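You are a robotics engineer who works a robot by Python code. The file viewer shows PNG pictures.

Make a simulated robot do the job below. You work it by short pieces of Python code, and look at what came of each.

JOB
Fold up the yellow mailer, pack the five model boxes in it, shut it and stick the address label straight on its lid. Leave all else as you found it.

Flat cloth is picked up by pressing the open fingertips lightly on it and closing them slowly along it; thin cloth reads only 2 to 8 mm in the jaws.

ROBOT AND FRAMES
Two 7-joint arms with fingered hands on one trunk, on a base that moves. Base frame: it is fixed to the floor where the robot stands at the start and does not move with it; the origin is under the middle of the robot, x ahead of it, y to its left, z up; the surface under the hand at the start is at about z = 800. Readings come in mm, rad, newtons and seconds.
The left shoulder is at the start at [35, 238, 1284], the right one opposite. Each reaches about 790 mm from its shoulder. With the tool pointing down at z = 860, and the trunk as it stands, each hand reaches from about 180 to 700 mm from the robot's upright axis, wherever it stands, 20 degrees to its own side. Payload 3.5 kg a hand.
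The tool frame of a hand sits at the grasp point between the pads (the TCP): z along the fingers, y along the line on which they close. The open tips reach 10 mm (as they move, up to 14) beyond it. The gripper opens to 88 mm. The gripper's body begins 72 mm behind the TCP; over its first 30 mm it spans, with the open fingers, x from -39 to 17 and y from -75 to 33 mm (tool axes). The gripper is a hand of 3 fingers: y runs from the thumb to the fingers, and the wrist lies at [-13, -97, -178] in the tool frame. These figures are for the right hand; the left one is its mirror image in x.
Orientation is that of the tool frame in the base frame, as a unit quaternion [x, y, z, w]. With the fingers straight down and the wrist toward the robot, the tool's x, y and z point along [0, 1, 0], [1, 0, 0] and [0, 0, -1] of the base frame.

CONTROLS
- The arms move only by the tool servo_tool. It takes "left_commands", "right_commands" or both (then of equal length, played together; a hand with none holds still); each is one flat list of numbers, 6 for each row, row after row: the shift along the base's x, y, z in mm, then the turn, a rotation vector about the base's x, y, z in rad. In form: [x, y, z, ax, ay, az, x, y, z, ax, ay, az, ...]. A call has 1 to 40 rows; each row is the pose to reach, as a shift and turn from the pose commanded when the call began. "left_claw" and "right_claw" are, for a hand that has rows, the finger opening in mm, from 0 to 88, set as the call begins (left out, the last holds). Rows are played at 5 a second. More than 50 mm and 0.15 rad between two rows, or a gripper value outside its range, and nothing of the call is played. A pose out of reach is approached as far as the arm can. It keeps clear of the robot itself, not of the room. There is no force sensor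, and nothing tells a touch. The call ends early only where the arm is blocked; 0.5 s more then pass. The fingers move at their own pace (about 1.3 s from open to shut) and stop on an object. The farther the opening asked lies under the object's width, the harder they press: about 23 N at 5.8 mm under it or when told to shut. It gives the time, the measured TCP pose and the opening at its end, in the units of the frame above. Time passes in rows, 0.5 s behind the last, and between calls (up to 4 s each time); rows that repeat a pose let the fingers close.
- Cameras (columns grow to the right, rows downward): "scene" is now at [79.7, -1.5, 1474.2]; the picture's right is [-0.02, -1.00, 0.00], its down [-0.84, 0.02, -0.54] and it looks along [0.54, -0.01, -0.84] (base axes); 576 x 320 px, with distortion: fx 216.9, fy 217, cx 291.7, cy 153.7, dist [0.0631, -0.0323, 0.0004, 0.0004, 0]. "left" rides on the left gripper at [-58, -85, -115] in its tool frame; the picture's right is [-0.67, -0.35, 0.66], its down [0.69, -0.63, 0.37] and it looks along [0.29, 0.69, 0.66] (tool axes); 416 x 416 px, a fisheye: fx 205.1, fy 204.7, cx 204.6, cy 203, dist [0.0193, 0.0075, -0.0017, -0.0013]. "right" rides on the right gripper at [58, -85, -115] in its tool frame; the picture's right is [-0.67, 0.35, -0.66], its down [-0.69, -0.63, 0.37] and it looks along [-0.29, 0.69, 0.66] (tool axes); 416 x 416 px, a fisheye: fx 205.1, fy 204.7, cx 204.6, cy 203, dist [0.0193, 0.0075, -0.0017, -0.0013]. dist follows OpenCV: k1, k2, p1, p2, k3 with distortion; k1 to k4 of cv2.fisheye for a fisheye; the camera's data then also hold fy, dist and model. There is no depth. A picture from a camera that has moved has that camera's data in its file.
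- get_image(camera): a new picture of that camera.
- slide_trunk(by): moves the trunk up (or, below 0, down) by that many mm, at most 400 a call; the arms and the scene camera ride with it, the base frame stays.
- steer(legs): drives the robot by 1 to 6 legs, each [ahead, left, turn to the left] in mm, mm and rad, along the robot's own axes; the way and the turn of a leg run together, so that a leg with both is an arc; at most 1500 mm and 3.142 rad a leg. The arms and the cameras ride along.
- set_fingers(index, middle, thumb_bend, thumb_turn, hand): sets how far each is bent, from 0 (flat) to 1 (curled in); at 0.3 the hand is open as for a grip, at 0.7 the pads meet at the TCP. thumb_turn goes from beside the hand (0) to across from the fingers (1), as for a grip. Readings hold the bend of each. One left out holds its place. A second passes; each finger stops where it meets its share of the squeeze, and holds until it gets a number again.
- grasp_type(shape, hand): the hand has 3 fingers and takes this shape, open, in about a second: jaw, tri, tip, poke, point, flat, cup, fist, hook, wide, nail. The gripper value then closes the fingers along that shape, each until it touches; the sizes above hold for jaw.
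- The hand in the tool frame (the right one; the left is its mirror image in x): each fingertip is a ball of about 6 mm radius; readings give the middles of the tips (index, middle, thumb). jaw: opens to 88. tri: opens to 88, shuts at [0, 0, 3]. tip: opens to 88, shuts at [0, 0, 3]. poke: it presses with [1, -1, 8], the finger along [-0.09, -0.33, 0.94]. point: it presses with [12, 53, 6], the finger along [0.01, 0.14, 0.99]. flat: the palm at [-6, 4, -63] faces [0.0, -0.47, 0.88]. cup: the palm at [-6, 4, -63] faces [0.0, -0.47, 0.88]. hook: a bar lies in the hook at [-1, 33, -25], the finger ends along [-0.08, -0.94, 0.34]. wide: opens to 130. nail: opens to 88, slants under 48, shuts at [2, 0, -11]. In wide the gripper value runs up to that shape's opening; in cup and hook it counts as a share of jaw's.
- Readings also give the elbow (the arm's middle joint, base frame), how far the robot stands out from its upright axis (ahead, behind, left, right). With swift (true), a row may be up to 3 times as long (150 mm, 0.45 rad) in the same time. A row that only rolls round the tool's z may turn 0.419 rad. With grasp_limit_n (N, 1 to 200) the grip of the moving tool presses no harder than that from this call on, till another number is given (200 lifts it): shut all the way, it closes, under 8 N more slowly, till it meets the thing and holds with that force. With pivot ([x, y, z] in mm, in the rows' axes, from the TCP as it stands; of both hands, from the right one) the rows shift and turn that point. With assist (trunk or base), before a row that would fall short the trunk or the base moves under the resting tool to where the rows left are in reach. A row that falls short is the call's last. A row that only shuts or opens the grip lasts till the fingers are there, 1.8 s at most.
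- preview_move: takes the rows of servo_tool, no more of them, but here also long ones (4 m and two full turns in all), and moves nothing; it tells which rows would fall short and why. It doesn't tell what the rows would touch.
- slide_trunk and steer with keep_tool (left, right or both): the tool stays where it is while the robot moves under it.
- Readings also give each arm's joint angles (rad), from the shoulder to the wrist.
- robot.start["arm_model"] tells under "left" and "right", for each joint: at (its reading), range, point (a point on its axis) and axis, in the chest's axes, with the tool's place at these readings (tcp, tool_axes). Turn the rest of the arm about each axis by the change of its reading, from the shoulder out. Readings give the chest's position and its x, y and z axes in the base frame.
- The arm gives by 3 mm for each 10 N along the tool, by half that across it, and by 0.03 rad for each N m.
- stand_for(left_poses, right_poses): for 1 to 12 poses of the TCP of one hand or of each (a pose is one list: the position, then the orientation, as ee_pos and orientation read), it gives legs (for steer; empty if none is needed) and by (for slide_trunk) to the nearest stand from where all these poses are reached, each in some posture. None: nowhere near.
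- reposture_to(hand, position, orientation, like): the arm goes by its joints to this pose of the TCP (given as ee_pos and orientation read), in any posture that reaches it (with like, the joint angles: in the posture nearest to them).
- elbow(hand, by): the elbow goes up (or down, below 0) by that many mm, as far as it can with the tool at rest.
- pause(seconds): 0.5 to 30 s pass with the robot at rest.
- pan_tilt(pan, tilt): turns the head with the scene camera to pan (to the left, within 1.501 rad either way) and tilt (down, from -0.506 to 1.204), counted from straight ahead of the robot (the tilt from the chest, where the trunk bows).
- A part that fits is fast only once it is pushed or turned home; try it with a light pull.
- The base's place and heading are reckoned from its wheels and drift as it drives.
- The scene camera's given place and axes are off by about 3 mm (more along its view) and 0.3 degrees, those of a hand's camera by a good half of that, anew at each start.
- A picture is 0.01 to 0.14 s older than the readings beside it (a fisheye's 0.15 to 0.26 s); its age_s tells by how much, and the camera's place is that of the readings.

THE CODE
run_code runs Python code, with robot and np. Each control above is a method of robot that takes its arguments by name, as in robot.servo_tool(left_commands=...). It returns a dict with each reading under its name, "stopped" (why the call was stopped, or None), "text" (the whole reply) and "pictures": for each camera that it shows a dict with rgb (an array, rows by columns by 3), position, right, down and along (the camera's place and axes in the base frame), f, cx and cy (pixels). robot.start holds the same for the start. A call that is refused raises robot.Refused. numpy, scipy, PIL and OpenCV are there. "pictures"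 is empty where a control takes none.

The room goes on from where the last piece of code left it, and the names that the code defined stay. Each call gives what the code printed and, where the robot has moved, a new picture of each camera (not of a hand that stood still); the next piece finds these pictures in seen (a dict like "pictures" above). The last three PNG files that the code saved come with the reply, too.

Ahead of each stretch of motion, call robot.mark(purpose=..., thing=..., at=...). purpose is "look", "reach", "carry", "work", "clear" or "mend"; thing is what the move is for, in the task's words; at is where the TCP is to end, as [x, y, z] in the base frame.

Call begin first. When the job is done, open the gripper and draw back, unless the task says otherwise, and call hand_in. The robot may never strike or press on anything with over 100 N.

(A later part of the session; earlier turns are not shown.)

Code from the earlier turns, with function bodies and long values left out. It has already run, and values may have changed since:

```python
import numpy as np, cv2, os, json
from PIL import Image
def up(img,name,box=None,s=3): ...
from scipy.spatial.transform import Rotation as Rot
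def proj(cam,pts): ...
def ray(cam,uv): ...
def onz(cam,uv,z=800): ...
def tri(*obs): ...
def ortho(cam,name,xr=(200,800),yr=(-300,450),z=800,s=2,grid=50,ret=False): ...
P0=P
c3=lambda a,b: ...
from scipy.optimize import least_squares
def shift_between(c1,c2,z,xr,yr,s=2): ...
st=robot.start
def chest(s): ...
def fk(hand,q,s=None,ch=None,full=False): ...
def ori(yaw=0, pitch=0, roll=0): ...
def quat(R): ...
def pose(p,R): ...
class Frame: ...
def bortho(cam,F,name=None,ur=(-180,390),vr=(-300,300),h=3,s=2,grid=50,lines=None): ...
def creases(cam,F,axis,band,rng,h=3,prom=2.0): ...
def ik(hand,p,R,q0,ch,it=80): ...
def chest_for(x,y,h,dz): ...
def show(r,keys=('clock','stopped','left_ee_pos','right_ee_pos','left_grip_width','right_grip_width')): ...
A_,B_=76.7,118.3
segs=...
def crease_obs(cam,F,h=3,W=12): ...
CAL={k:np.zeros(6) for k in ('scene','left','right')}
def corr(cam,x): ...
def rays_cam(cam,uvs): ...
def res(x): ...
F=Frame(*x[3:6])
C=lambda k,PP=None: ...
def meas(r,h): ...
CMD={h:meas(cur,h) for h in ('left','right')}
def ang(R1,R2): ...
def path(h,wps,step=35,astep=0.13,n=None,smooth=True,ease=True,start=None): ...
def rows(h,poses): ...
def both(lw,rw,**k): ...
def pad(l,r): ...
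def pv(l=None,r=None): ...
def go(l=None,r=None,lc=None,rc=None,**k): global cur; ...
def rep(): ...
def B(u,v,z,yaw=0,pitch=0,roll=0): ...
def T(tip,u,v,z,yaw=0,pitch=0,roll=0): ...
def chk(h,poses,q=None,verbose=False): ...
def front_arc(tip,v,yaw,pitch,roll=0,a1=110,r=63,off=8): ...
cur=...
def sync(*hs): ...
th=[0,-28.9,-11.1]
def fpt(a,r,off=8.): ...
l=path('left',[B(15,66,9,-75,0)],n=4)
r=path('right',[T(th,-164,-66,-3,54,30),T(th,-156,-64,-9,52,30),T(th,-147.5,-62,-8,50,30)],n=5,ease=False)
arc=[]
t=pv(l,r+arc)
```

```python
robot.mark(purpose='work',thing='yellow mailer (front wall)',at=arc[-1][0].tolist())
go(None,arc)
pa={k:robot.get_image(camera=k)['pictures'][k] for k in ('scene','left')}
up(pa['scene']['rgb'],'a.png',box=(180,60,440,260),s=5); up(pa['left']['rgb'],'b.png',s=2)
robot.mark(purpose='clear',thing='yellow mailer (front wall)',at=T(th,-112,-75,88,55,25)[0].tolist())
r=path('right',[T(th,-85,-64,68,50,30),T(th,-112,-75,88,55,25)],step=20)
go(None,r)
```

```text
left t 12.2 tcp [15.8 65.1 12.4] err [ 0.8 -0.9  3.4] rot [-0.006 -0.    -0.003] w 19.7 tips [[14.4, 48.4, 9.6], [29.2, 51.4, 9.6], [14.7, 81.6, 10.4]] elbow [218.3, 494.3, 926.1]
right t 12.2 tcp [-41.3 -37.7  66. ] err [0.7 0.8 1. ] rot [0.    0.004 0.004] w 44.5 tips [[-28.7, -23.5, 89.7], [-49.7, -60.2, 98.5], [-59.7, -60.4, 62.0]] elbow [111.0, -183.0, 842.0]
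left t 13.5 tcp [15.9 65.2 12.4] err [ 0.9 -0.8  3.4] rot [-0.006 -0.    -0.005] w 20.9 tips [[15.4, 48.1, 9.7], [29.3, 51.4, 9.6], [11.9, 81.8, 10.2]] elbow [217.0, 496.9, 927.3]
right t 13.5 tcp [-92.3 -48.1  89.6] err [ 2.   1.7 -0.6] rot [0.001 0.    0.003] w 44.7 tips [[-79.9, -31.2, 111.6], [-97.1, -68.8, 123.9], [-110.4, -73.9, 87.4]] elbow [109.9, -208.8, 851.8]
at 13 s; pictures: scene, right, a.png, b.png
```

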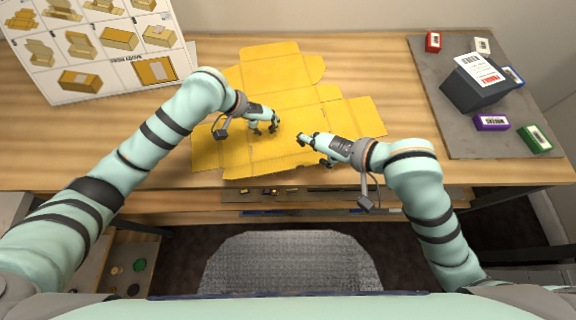

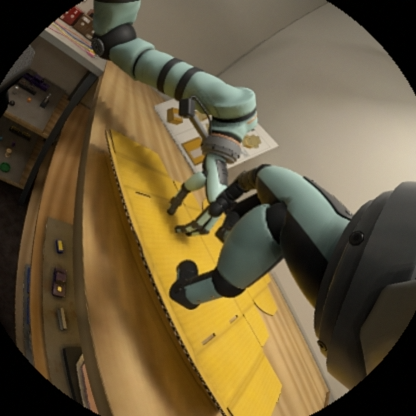

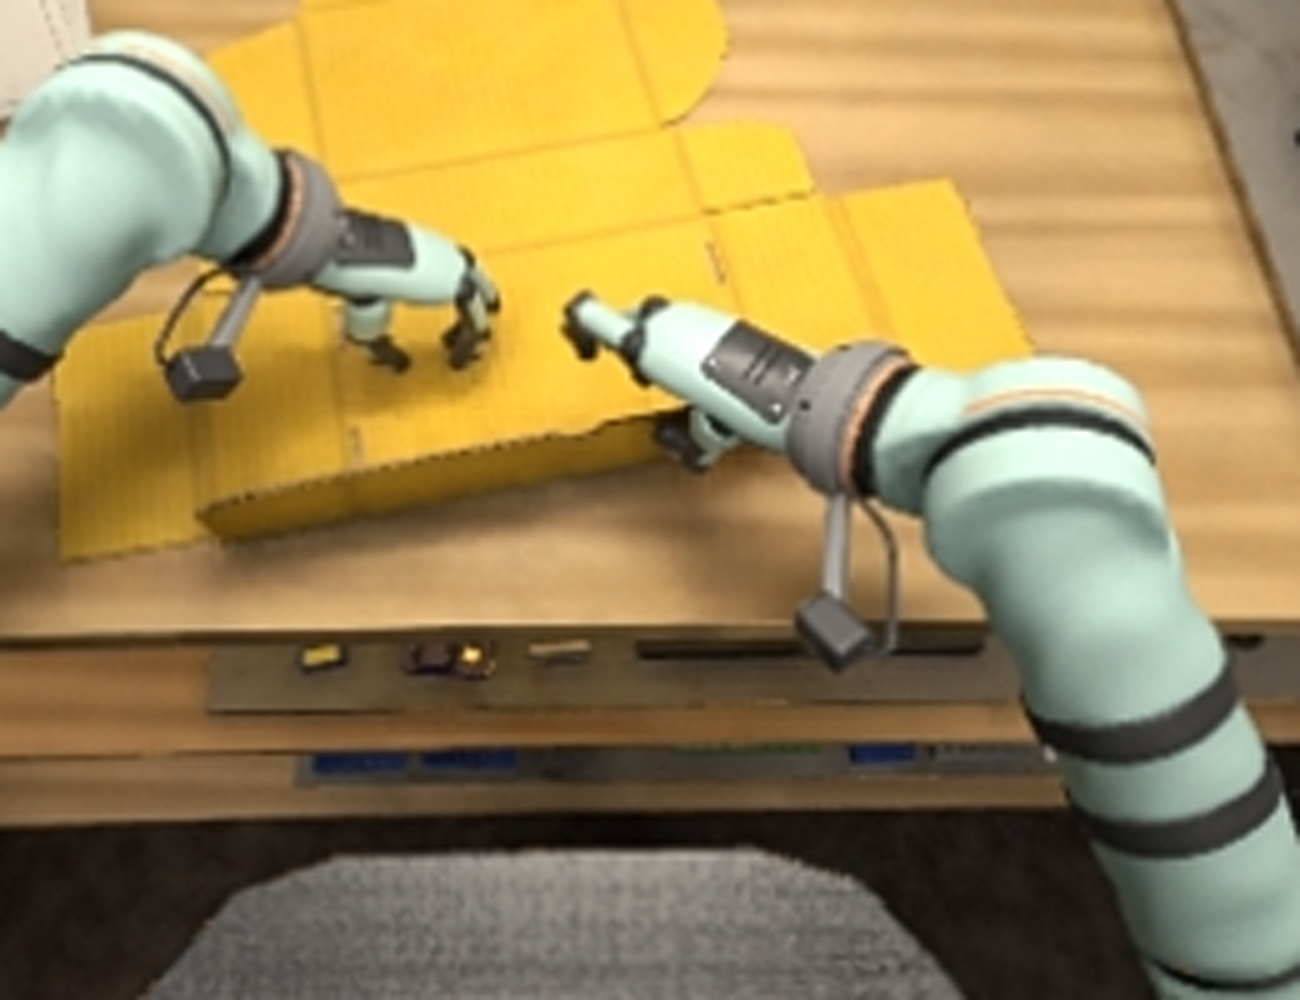

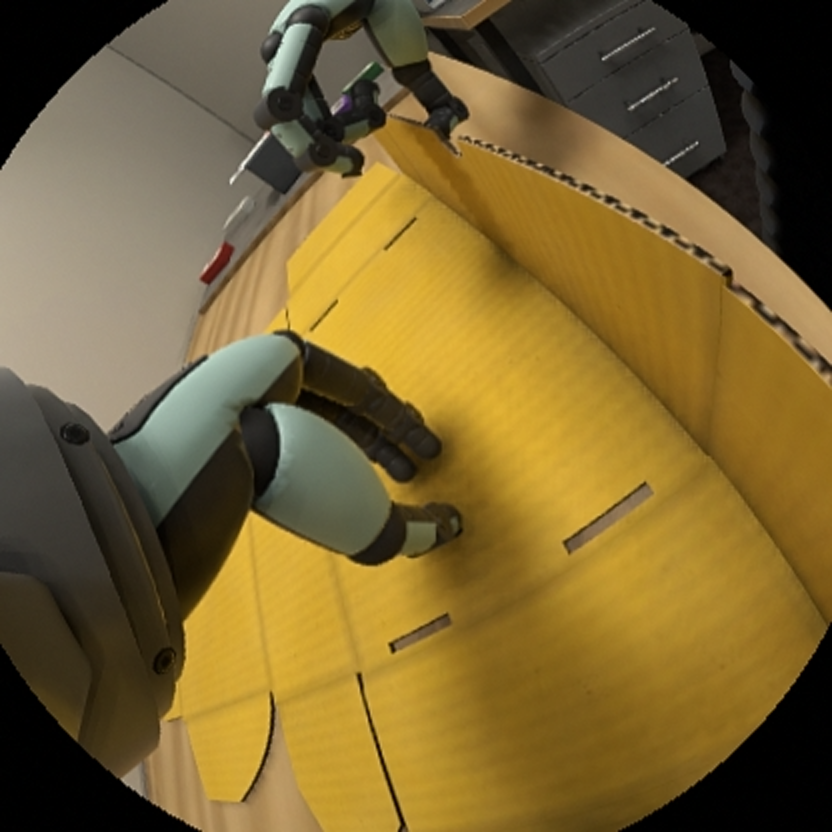

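```python
def Hm(R=np.eye(3),t=(0,0,0)):
    M=np.eye(4); M[:3,:3]=R; M[:3,3]=t; return M
def hinge(origin,dirdeg,angle):
    # child frame: x outward from the crease, y along it, z = inner face; fold angle lifts x toward z
    return Hm(t=origin)@Hm(Rot.from_euler('z',dirdeg,degrees=True).as_matrix())@Hm(Rot.from_euler('y',-angle,degrees=True).as_matrix())
ANG=['front','back','eFL','eFR','eBL','eBR','oL','oR','sL','sR','iL','iR','lid','fL','fR','tuck']
ZM=2.0
def panels(s):
    M0=Hm(Rot.from_euler('z',s['yaw'],degrees=True).as_matrix(),(s['x'],s['y'],800+ZM+s.get('dz',0)))@Hm(Rot.from_euler('xy',[s.get('rx',0),s.get('ry',0)],degrees=True).as_matrix())
    D={}; rect=lambda L,w,w2=None:[(0,-w),(L,-(w2 or w)),(L,(w2 or w)),(0,w)]
    D['base']=(M0,[(-A_,-B_),(A_,-B_),(A_,B_),(-A_,B_)])
    Mf=M0@hinge((-A_,0,0),180,s['front']); Mb=M0@hinge((A_,0,0),0,s['back'])
    D['front']=(Mf,[(0,-114.7),(73.3,-114.7),(73.3,-10),(64,0),(73.3,10),(73.3,114.7),(0,114.7)]); D['back']=(Mb,rect(73,114.7))
    for nm,M,sg in (('eFL',Mf,-1),('eFR',Mf,1),('eBL',Mb,1),('eBR',Mb,-1)):
        D[nm]=(M@hinge((0,sg*114.7,0),90*sg,s[nm]),[(x,-sg*y) for x,y in ((0,3),(69,3),(73,7),(73,55),(49,68.5),(0,71.5))])
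    for sd,sg in (('L',1),('R',-1)):
        Mo=M0@hinge((0,sg*B_,0),90*sg,s['o'+sd]); D['o'+sd]=(Mo,rect(73,77.5))
        Ms=Mo@hinge((73,0,0),0,s['s'+sd]); D['s'+sd]=(Ms,rect(7.3,74))
        D['i'+sd]=(Ms@hinge((7.3,0,0),0,s['i'+sd]),[(0,-74),(70.5,-71.5),(70.5,-54),(73,-52),(73,-29),(70.5,-27),(70.5,27),(73,29),(73,52),(70.5,54),(70.5,71.5),(0,74)])
    Ml=Mb@hinge((73,0,0),0,s['lid']); D['lid']=(Ml,rect(150,107))
    for nm,sg in (('fL',1),('fR',-1)):
        D[nm]=(Ml@hinge((0,sg*107,0),90*sg,s[nm]),[(x,-sg*y) for x,y in ((0,2),(21,9),(40,27),(55,48),(65,68),(65,121),(0,144))])
    D['tuck']=(Ml@hinge((150,0,0),0,s['tuck']),[(0,-104),(52,-102),(65,-96),(70,-84),(70,84),(65,96),(52,102),(0,104)])
    return D
def pp(s,name,x,y,z=0.,D=None): return ((D or panels(s))[name][0]@np.array([x,y,z,1.]))[:3]
def overlay(cam,s,name,box=None,sc=3,only=None,col=(0,0,255)):
    img=cam['rgb']; box=box or (0,0,img.shape[1],img.shape[0])
    im=cv2.resize(img[box[1]:box[3],box[0]:box[2]],None,fx=sc,fy=sc,interpolation=cv2.INTER_CUBIC)
    D=panels(s); polys=[(M,pl) for k,(M,pl) in D.items() if only is None or k in only]
    polys+=[(D['base'][0],[(a*25,b*109.8),(a*56.5,b*109.8),(a*56.5,b*114.4),(a*25,b*114.4)]) for a in (1,-1) for b in (1,-1)]
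    for M,pl in polys:
        pl=np.array(pl+[pl[0]],float)
        for a,b in zip(pl,pl[1:]):
            n=max(2,int(np.linalg.norm(b-a)/4)); q=a+(b-a)*np.linspace(0,1,n)[:,None]
            w=(np.c_[q,np.zeros(n),np.ones(n)]@M.T)[:,:3]; uv=(proj(cam,w)-box[:2]+.5)*sc-.5
            for u in uv:
                if -50<u[0]<3000 and -50<u[1]<3000: cv2.circle(im,(int(round(u[0])),int(round(u[1]))),1,col,-1)
    Image.fromarray(im).save(name)
def fit_pts(s,free,obs,verbose=True):
    """obs: (cam,(u,v),panel,x,y[,z])"""
    def f(x):
        t=dict(s); t.update(zip(free,x)); D=panels(t)
        return np.concatenate([proj(o[0],pp(t,o[2],*o[3:],D=D))-o[1] for o in obs])
    r=least_squares(f,[s.get(k,0) for k in free],loss='soft_l1'); t=dict(s); t.update(zip(free,map(float,r.x)))
    if verbose: print({k:round(t[k],1) for k in free},'res px',np.abs(r.fun).reshape(-1,2).max(1).round(1))
    return t
def px(box,sc): return lambda a,b:np.array([box[0]+(a+.5)/sc-.5,box[1]+(b+.5)/sc-.5])
def grab(*ks):
    return {k:corr(robot.get_image(camera=k)['pictures'][k],CAL[k]) for k in (ks or ('scene','left','right'))}
def fit_flat(cams,Fg,W=6,only=None):
    global segs
    for it in range(3):
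        obs=[(c,o) for c in cams for o in crease_obs(c,Fg,3.1,W)]
        if only: obs=[(c,o) for c,o in obs if only(o)]
        pts=np.array([onz(c,o[2],803.1) for c,o in obs]); ax=np.array([0 if o[0]=='u' else 1 for c,o in obs]); cc=np.array([o[1] for c,o in obs])
        r=least_squares(lambda x:Frame(*x).l(pts)[np.arange(len(ax)),ax]-cc,[Fg.o[0],Fg.o[1],Fg.yaw],loss='cauchy',f_scale=.7); Fg=Frame(*r.x)
    print('flat fit',r.x.round(2),len(obs),np.median(np.abs(r.fun)).round(2)); return Fg
St={k:0. for k in ANG}; St.update(x=445.9,y=154.2,yaw=5.78)
G=grab(); pa={k:corr(v,CAL[k]) for k,v in pa.items()}
p=px((180,60),5); p2=px((0,0),2)
s1=fit_pts(St,['x','y','yaw','front'],[(pa['scene'],p(950,180),'iR',70.5,71.5),(pa['scene'],p(61,559),'iL',70.5,71.5),(pa['scene'],p(707,212),'base',A_,-116),(pa['left'],p2(610,518),'base',-40.7,112.1),(pa['left'],p2(420,633),'base',40.7,112.1),(pa['left'],p2(400,234),'base',-40.7,-112.1),(pa['left'],p2(324,315),'base',40.7,-112.1),(pa['left'],p2(728,272),'front',73.3,-114.7)])
s2=dict(s1); s2['front']=60
overlay(pa['left'],s1,'a.png',sc=2); overlay(G['left'],s2,'b.png',sc=3); overlay(G['scene'],s2,'c.png',box=(170,30,410,210),sc=6)
```

```text
{'x': 469.4, 'y': 154.0, 'yaw': 16.7, 'front': 8.2} res px [ 0.5  0.8  0.5  1.1  0.5  0.4  0.6 65.5]
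at 13 s; pictures: a.png, b.png, c.png
```

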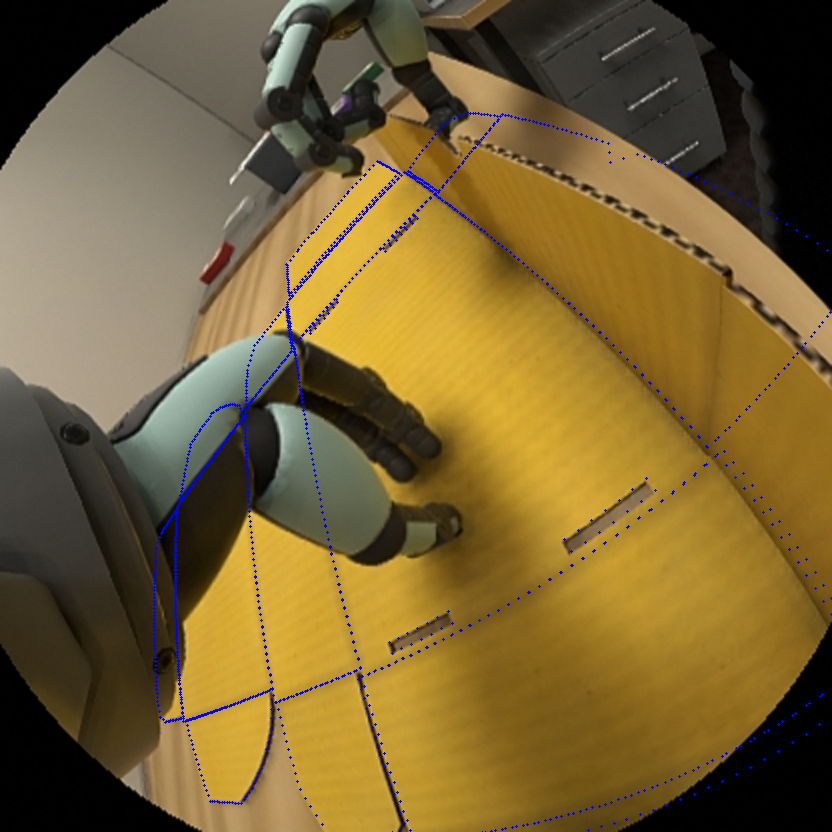

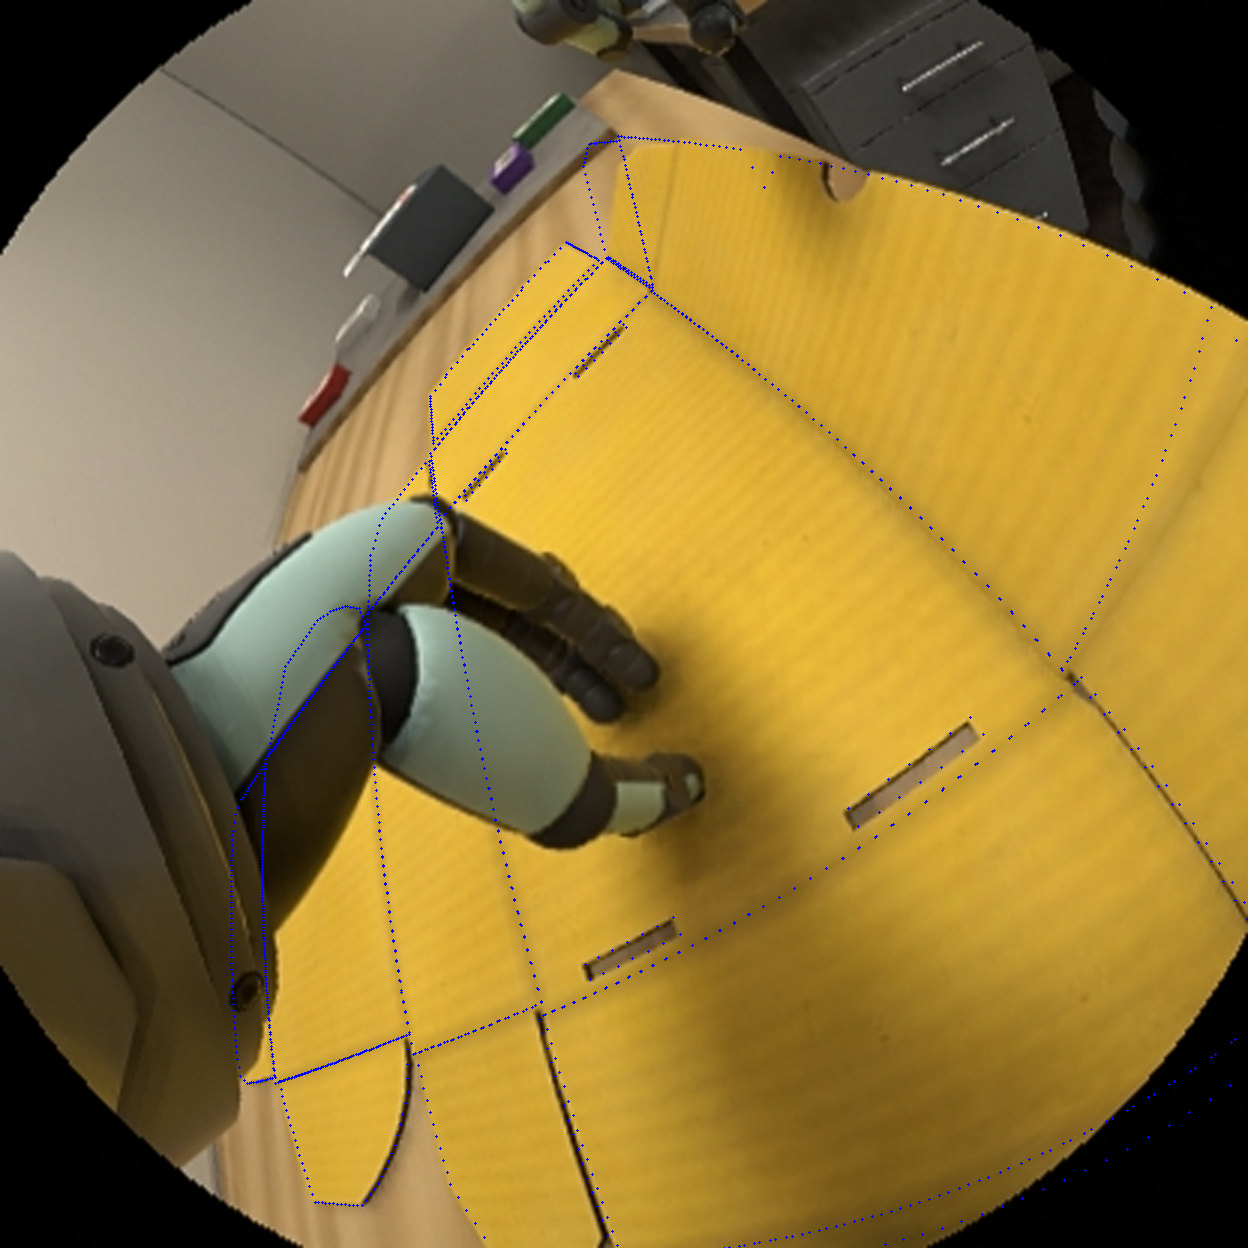

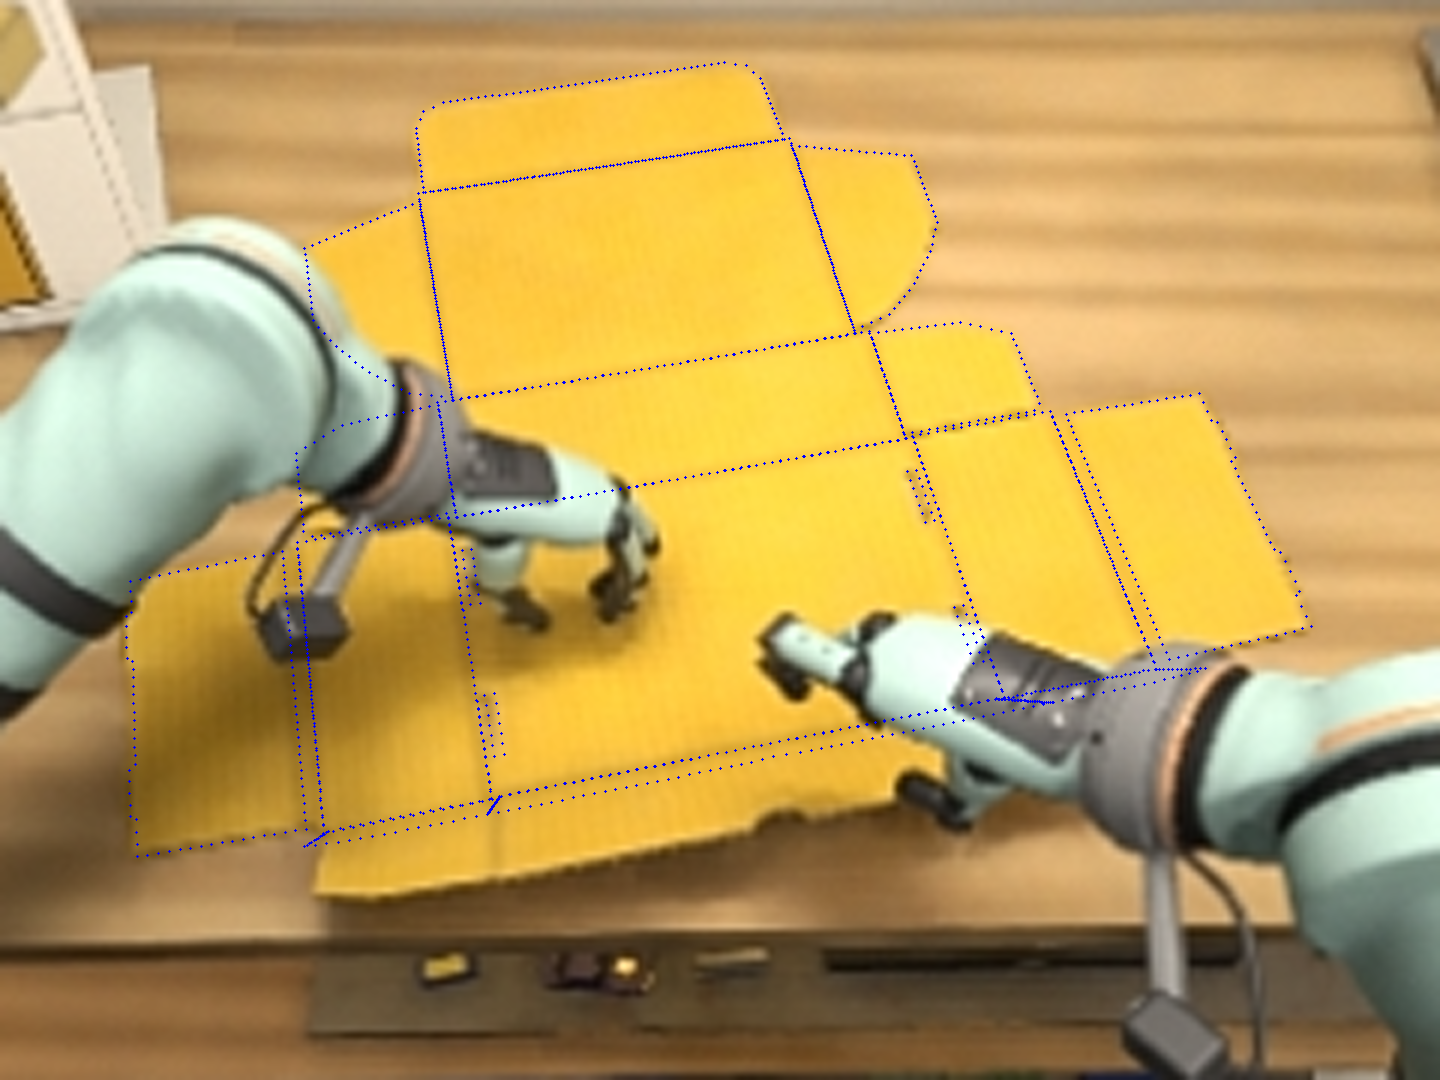

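```python
s1['front']=80
s1=fit_pts(s1,['front'],[(pa['left'],p2(728,272),'front',73.3,-114.7),(pa['left'],p2(462,140),'front',73.3,-10),(pa['scene'],p(325,480),'front',73.3,-114.7)])
p3=px((170,30),6); p1=px((0,0),3)
s2=fit_pts(s2,['front'],[(G['left'],p1(868,171),'front',73.3,-10),(G['left'],p1(675,145),'front',73.3,114.7),(G['scene'],p3(495,882),'front',73.3,-114.7),(G['scene'],p3(755,830),'front',73.3,-10)])
St=s2
up(pa['left']['rgb'],'a.png',box=(290,80,416,240),s=8)
up(G['right']['rgb'],'b.png',s=3)
```

```text
{'front': 80.1} res px [10.9  5.9  4.1]
{'front': 39.3} res px [3.  3.7 1.  1.1]
at 13 s; pictures: a.png, b.png
```

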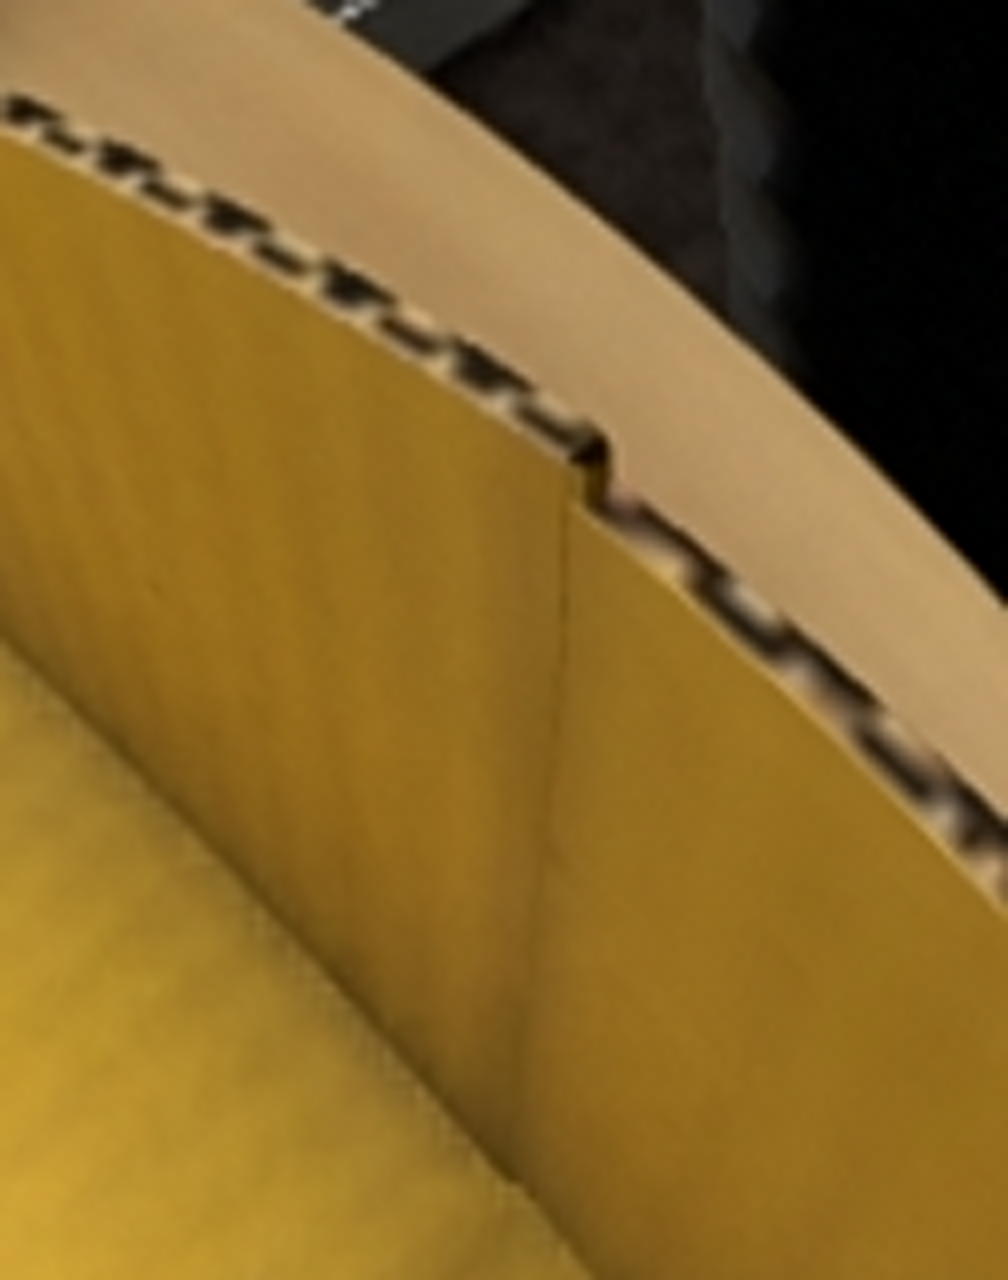

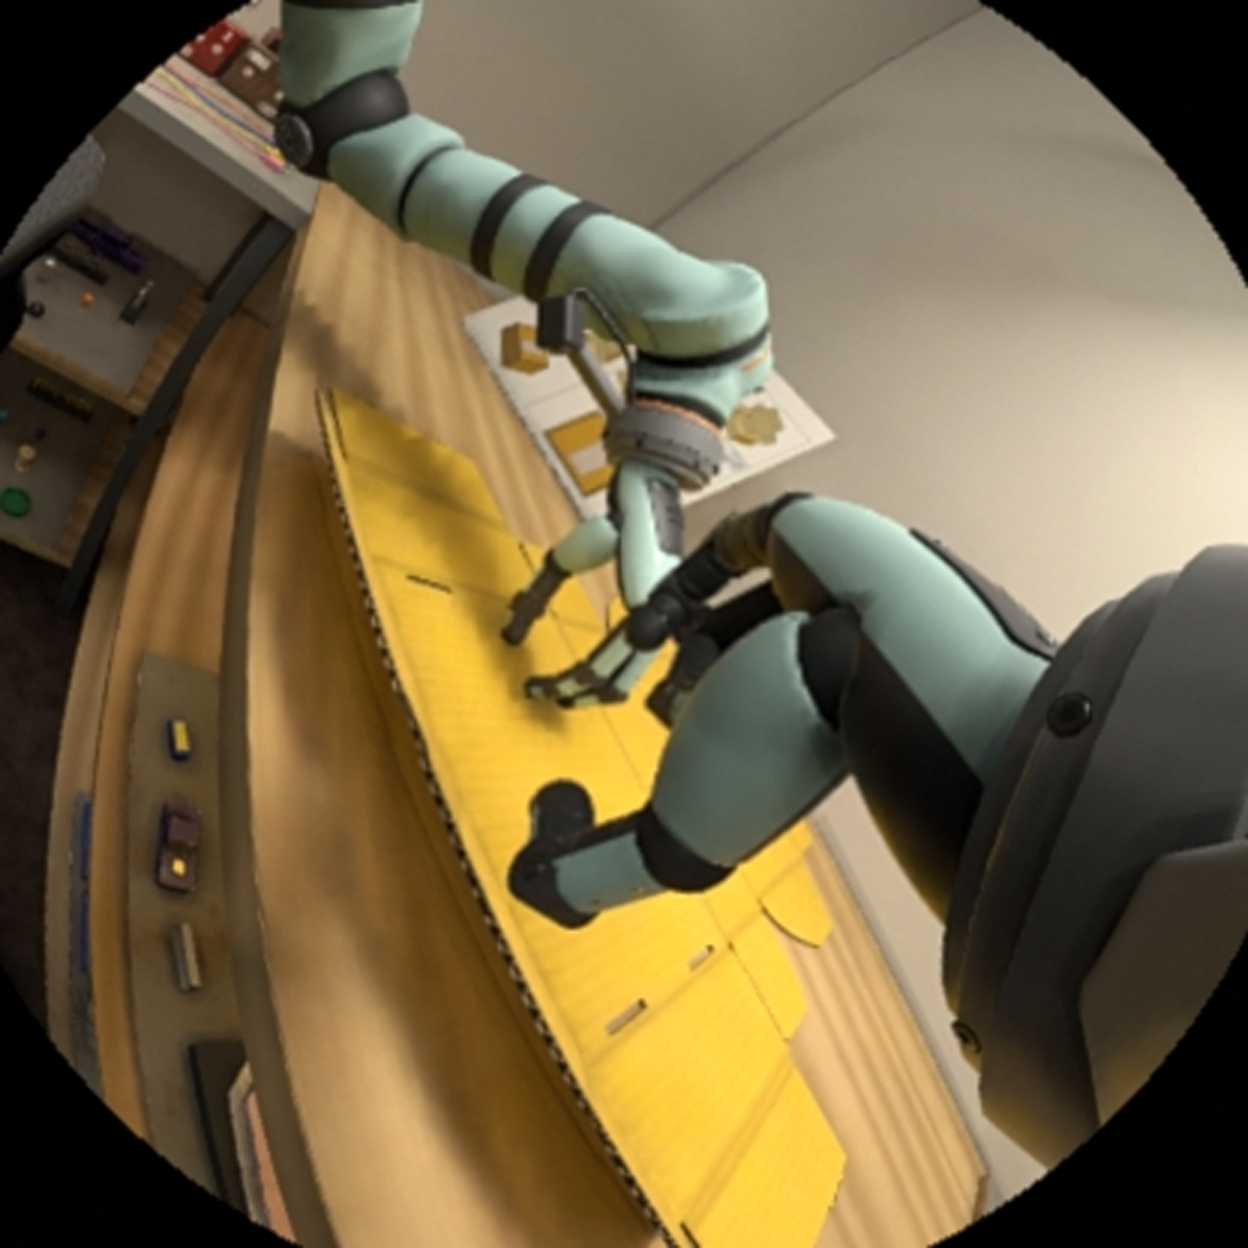

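```python
def side(cam,pose_,x0,name,yr=(-130,90),zr=(-190,30),s=4):
    p,R=pose_; ys=yr[0]+np.arange((yr[1]-yr[0])*s)/s; zs=zr[0]+np.arange((zr[1]-zr[0])*s)/s
    Z,Y=np.meshgrid(zs,ys,indexing='ij'); uv=proj(cam,np.stack([np.full_like(Z,x0),Y,Z],-1)@R.T+p).astype(np.float32)
    im=cv2.remap(cam['rgb'],uv[...,0],uv[...,1],cv2.INTER_CUBIC); im=(255*(im/255.)**.65).astype(np.uint8)
    for y in range(-200,200,20):
        for z in range(-200,60,20):
            cv2.drawMarker(im,(int((y-yr[0])*s),int((z-zr[0])*s)),(255,0,0) if y==0 or z==0 else (0,0,255),cv2.MARKER_CROSS,7,1)
        cv2.putText(im,str(y),(int((y-yr[0])*s)-12,12),0,.4,(255,0,0),1); cv2.putText(im,str(y),(2,int((y-zr[0])*s)+4),0,.4,(255,0,0),1)
    if name: Image.fromarray(im).save(name)
    return im
a=side(G['right'],meas(cur,'left'),0,None); b=side(G['left'],meas(cur,'left'),0,None); Image.fromarray(np.hstack([a,b])).save('a.png')
a=side(G['right'],meas(cur,'right'),0,None); b=side(corr(P0['right'],CAL['right']),meas(st,'right'),0,None); Image.fromarray(np.hstack([a,b])).save('b.png')
a=side(G['scene'],meas(cur,'left'),5,None,yr=(-230,70),zr=(-270,30),s=3); Image.fromarray(a).save('c.png')
```

```text
at 13 s; pictures: a.png, b.png, c.png
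```

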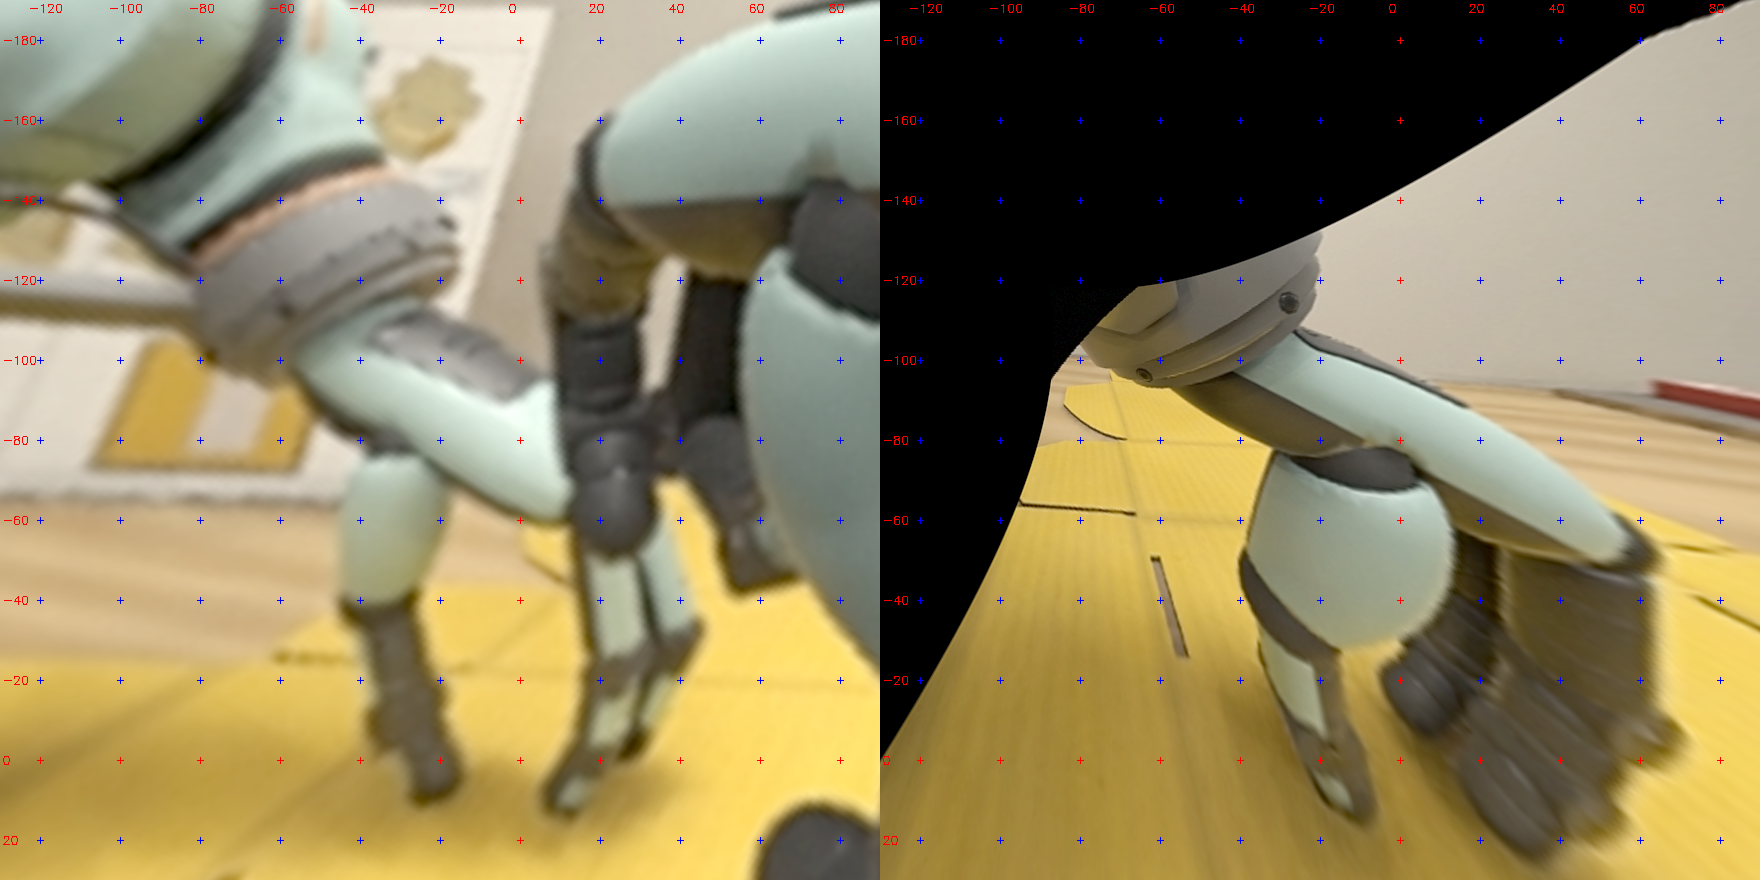

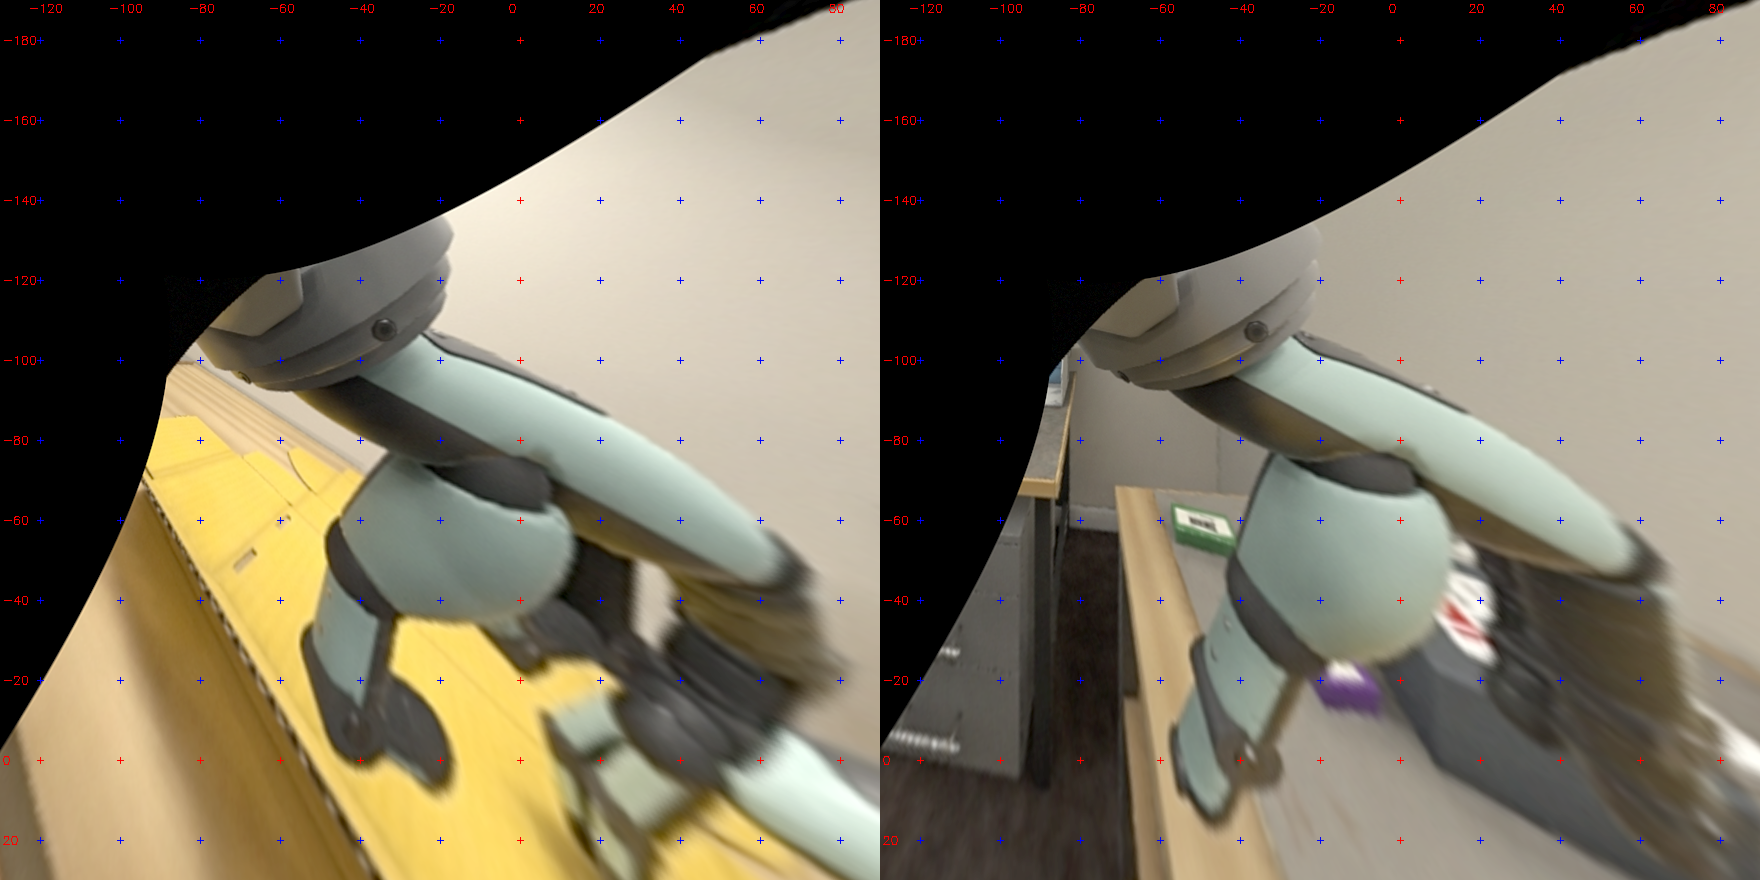

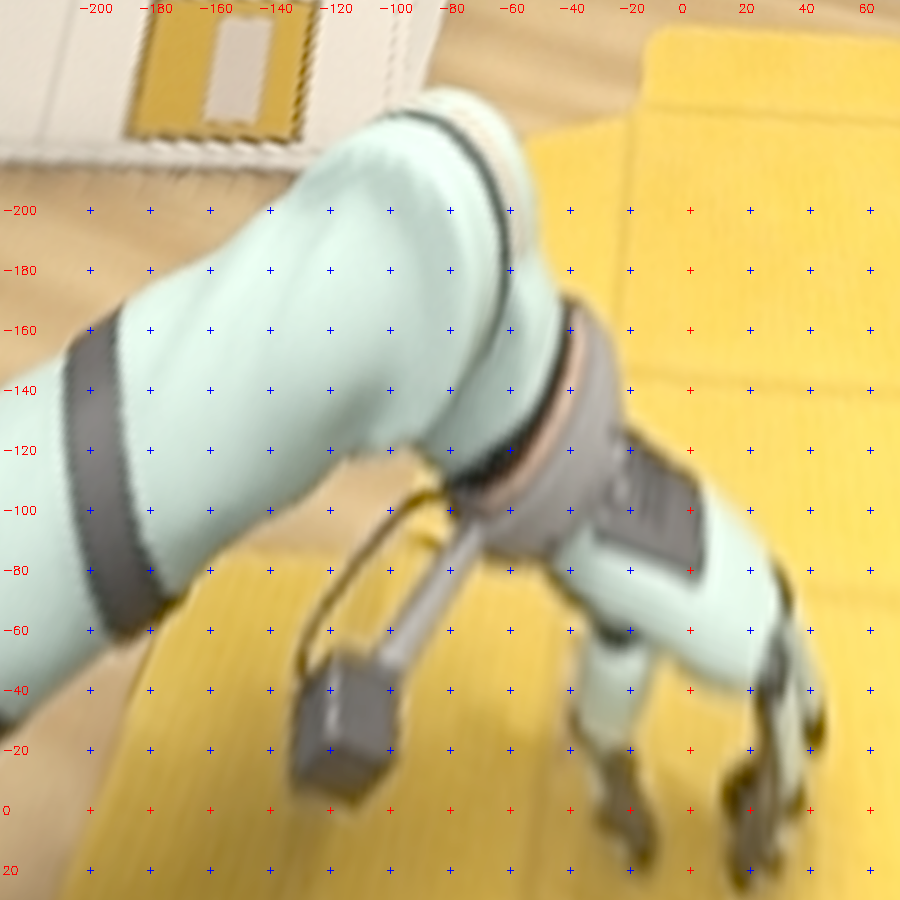

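```python
ZM=3.0
def hand_spheres(h,shape,w=88,tips=None):
    f=(w-20)/68.; lp=lambda a,b:np.array(a,float)*(1-f)+np.array(b,float)*f; t=w/2+6
    Cp=[('palm',(8,-42,-101),(8,18,-69),12),('palm',(-4,-42,-101),(-2,18,-69),12),('palm',(-16,-42,-101),(-12,18,-69),12),('wrist',(-13,-70,-143),(-13,-97,-178),42),('cam',(58,-85,-115),(61,-92,-122),19),('cam',(58,-88,-120),(15,-68,-122),7)]
    def chain(n,pts,rs): Cp.extend([(n+str(i),pts[i],pts[i+1],rs[i]) for i in range(len(rs))])
    if shape=='flat':
        chain('ix',[(12,25,-65),(12,55,-43),(12,73,-29),(12,89,-16)],[8,7,6]); chain('mi',[(-11,25,-65),(-11,55,-43),(-11,73,-29),(-11,90,-16)],[8,7,6])
        chain('th',[(8,-28,-80),(22,0,-60),(30,20,-45),(35,35,-35)] if tips is None else [(8,-28,-80)]+[np.array([8,-28,-80])+(np.array(tips[2])*[1 if h=='right' else -1,1,1]-[8,-28,-80])*k for k in (.48,.8,1)],[12,8,6])
    else:
        if shape=='nail' and w<=48:
            chain('th',[(2,-28,-77),(1,-45+(45-w)*.15,-48),(0,-t-16,-20),(0,-t,-11)],[12,8.5,6.5]); chain('ix',[(12,25,-65),(7,49-(45-w)*.2,-41),(2,t+15,-20),(0,t,-11)],[8,7.5,6.5])
        else:
            chain('th',[(2,-28,-77),lp((1,-35,-38),(1,-42,-42)),lp((0,-29,-11),(0,-49,-14)),(0,-t,2)],[12,8.5,6.5])
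            x=5 if shape=='jaw' else 0
            chain('ix',[(12,25,-65),lp((x/2+6,32,-30),(x/2+6,44,-35)),lp((x+1,25,-9),(x+1,50,-13)),(x,t,3)],[8,7.5,6.5])
        if shape=='jaw': chain('mi',[(-12,25,-65),lp((-11,34,-30),(-11,45,-35)),lp((-10,26,-9),(-10,51,-13)),(-9,t,3)],[8,7.5,6.5])
        else: chain('mi',[(-12,25,-65),(-11,26,-30),(-9,5,-26),(-8,-3,-39)],[8,7.5,6.5])
    Pn=[];Rd=[];Nm=[]
    for n,a,b,r in Cp:
        a=np.array(a,float);b=np.array(b,float); k=max(2,int(np.linalg.norm(b-a)/(r*.5))+1)
        for s in np.linspace(0,1,k): Pn.append(a+(b-a)*s);Rd.append(r);Nm.append(n)
    ax=np.array([0,.627,.779]); e2=np.array([0,.779,-.627])
    for a in np.arange(0,360,20):
        for d in (0,-14):
            Pn.append(np.array([-13,-52,-120])+ax*d+27*(np.cos(np.radians(a))*np.array([1,0,0])+np.sin(np.radians(a))*e2));Rd.append(10);Nm.append('flange')
    Pn=np.array(Pn)
    if h=='left': Pn[:,0]*=-1
    return Pn,np.array(Rd,float),np.array(Nm)
def poly_dist(M,pl,W):
    q=(W-M[:3,3])@M[:3,:3]; pl=np.array(pl,float); a=pl; b=np.roll(pl,-1,0); d=b-a
    t=np.clip(((q[:,None,:2]-a)*d).sum(-1)/(d*d).sum(-1),0,1); dd=np.linalg.norm(q[:,None,:2]-(a+t[...,None]*d),axis=-1).min(1)
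    cr=((a[:,1]>q[:,None,1])!=(b[:,1]>q[:,None,1]))&(q[:,None,0]<a[:,0]+(q[:,None,1]-a[:,1])*d[:,0]/np.where(d[:,1]==0,1e-9,d[:,1]))
    dd[cr.sum(1)%2==1]=0
    return np.hypot(dd,np.maximum(np.abs(q[:,2]+1.5)-1.5,0)),np.sign(q[:,2]+1.5)
def clear(h,pose_,HS,s,thr=6,other=None,skip=()):
    Pn,Rd,Nm=HS; W=Pn@pose_[1].T+pose_[0]; out={}
    for k,(M,pl) in panels(s).items():
        if k in skip: continue
        d,sg=poly_dist(M,pl,W); d=d-Rd
        for n in set(Nm[d<thr]):
            i=np.where(Nm==n)[0]; j=i[d[i].argmin()]; out[f'{n}-{k}{"+" if sg[j]>0 else "-"}']=round(float(d[j]),1)
    d=W[:,2]-800-Rd
    for n in set(Nm[d<thr]): out[n+'-table']=round(float(d[Nm==n].min()),1)
    if other is not None:
        W2=other[1][0]@other[0][1].T+other[0][0]; dm=np.linalg.norm(W[:,None]-W2[None],axis=-1)-Rd[:,None]-other[1][1][None]
        i,j=np.unravel_index(dm.argmin(),dm.shape)
        if dm.min()<30: out[f'HAND {Nm[i]}/{other[1][2][j]}']=round(float(dm.min()),0)
    return dict(sorted(out.items(),key=lambda kv:kv[1]))
# refine hinge height / wall length with the close pictures
def f_(x):
    global ZM
    ZM=x[0]; t=dict(s1); t['front']=x[2]; t2=dict(s2); t2['front']=x[3]
    return np.concatenate([proj(pa['left'],pp(t,'front',x[1],-114.7))-px((290,80),8)(568,470),proj(pa['left'],pp(t,'front',x[1],-10))-p2(462,143),proj(pa['scene'],pp(t,'front',x[1],-114.7))-p(325,480),proj(G['left'],pp(t2,'front',x[1],-10))-p1(868,171),proj(G['left'],pp(t2,'front',x[1],114.7))-p1(675,145),proj(G['scene'],pp(t2,'front',x[1],-114.7))-p3(495,882),[(x[0]-3)/2]])
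rr=least_squares(f_,[3,73,80,39]); print(rr.x.round(1),rr.fun.round(1)); ZM=3.0
F0=F; F=Frame(St['x'],St['y'],St['yaw'])
robot.mark(purpose='reach',thing='yellow mailer (hold the base)',at=F.w([0,-40,30]).tolist())
cur=robot.grasp_type(shape='flat',hand='right'); print(cur['right_fingertips'],cur['right_bend']); rep()
```

```text
[ 0.1 70.5 81.4 40.3] [ 0.  -0.2 -0.9 -0.9  4.3 -1.1 -0.8  1.9  1.  -0.7  1.  -1.4 -1.5]
[[9.3, 77.4, -17.6], [-9.1, 87.0, -13.3], [41.7, 41.7, -37.0]] [0.05, 0.01, 0.34, 0.22]
left t 14.4 tcp [ 5.7 68.  12.4] err [ 0.9 -0.9  3.4] rot [-0.006  0.001 -0.005] w 20.8 tips [[1.3, 51.4, 8.7], [16.2, 51.9, 9.6], [3.3, 85.5, 11.1]] elbow [217.0, 496.9, 927.3]
right t 14.4 tcp [-122.6  -23.2   89.7] err [ 1.8  1.  -0.5] rot [0.001 0.    0.003] w 80.6 tips [[-84.2, 27.2, 138.4], [-63.8, 21.4, 138.6], [-135.8, 22.1, 140.9]] elbow [110.2, -210.6, 850.3]
at 14 s; pictures: scene, right
```

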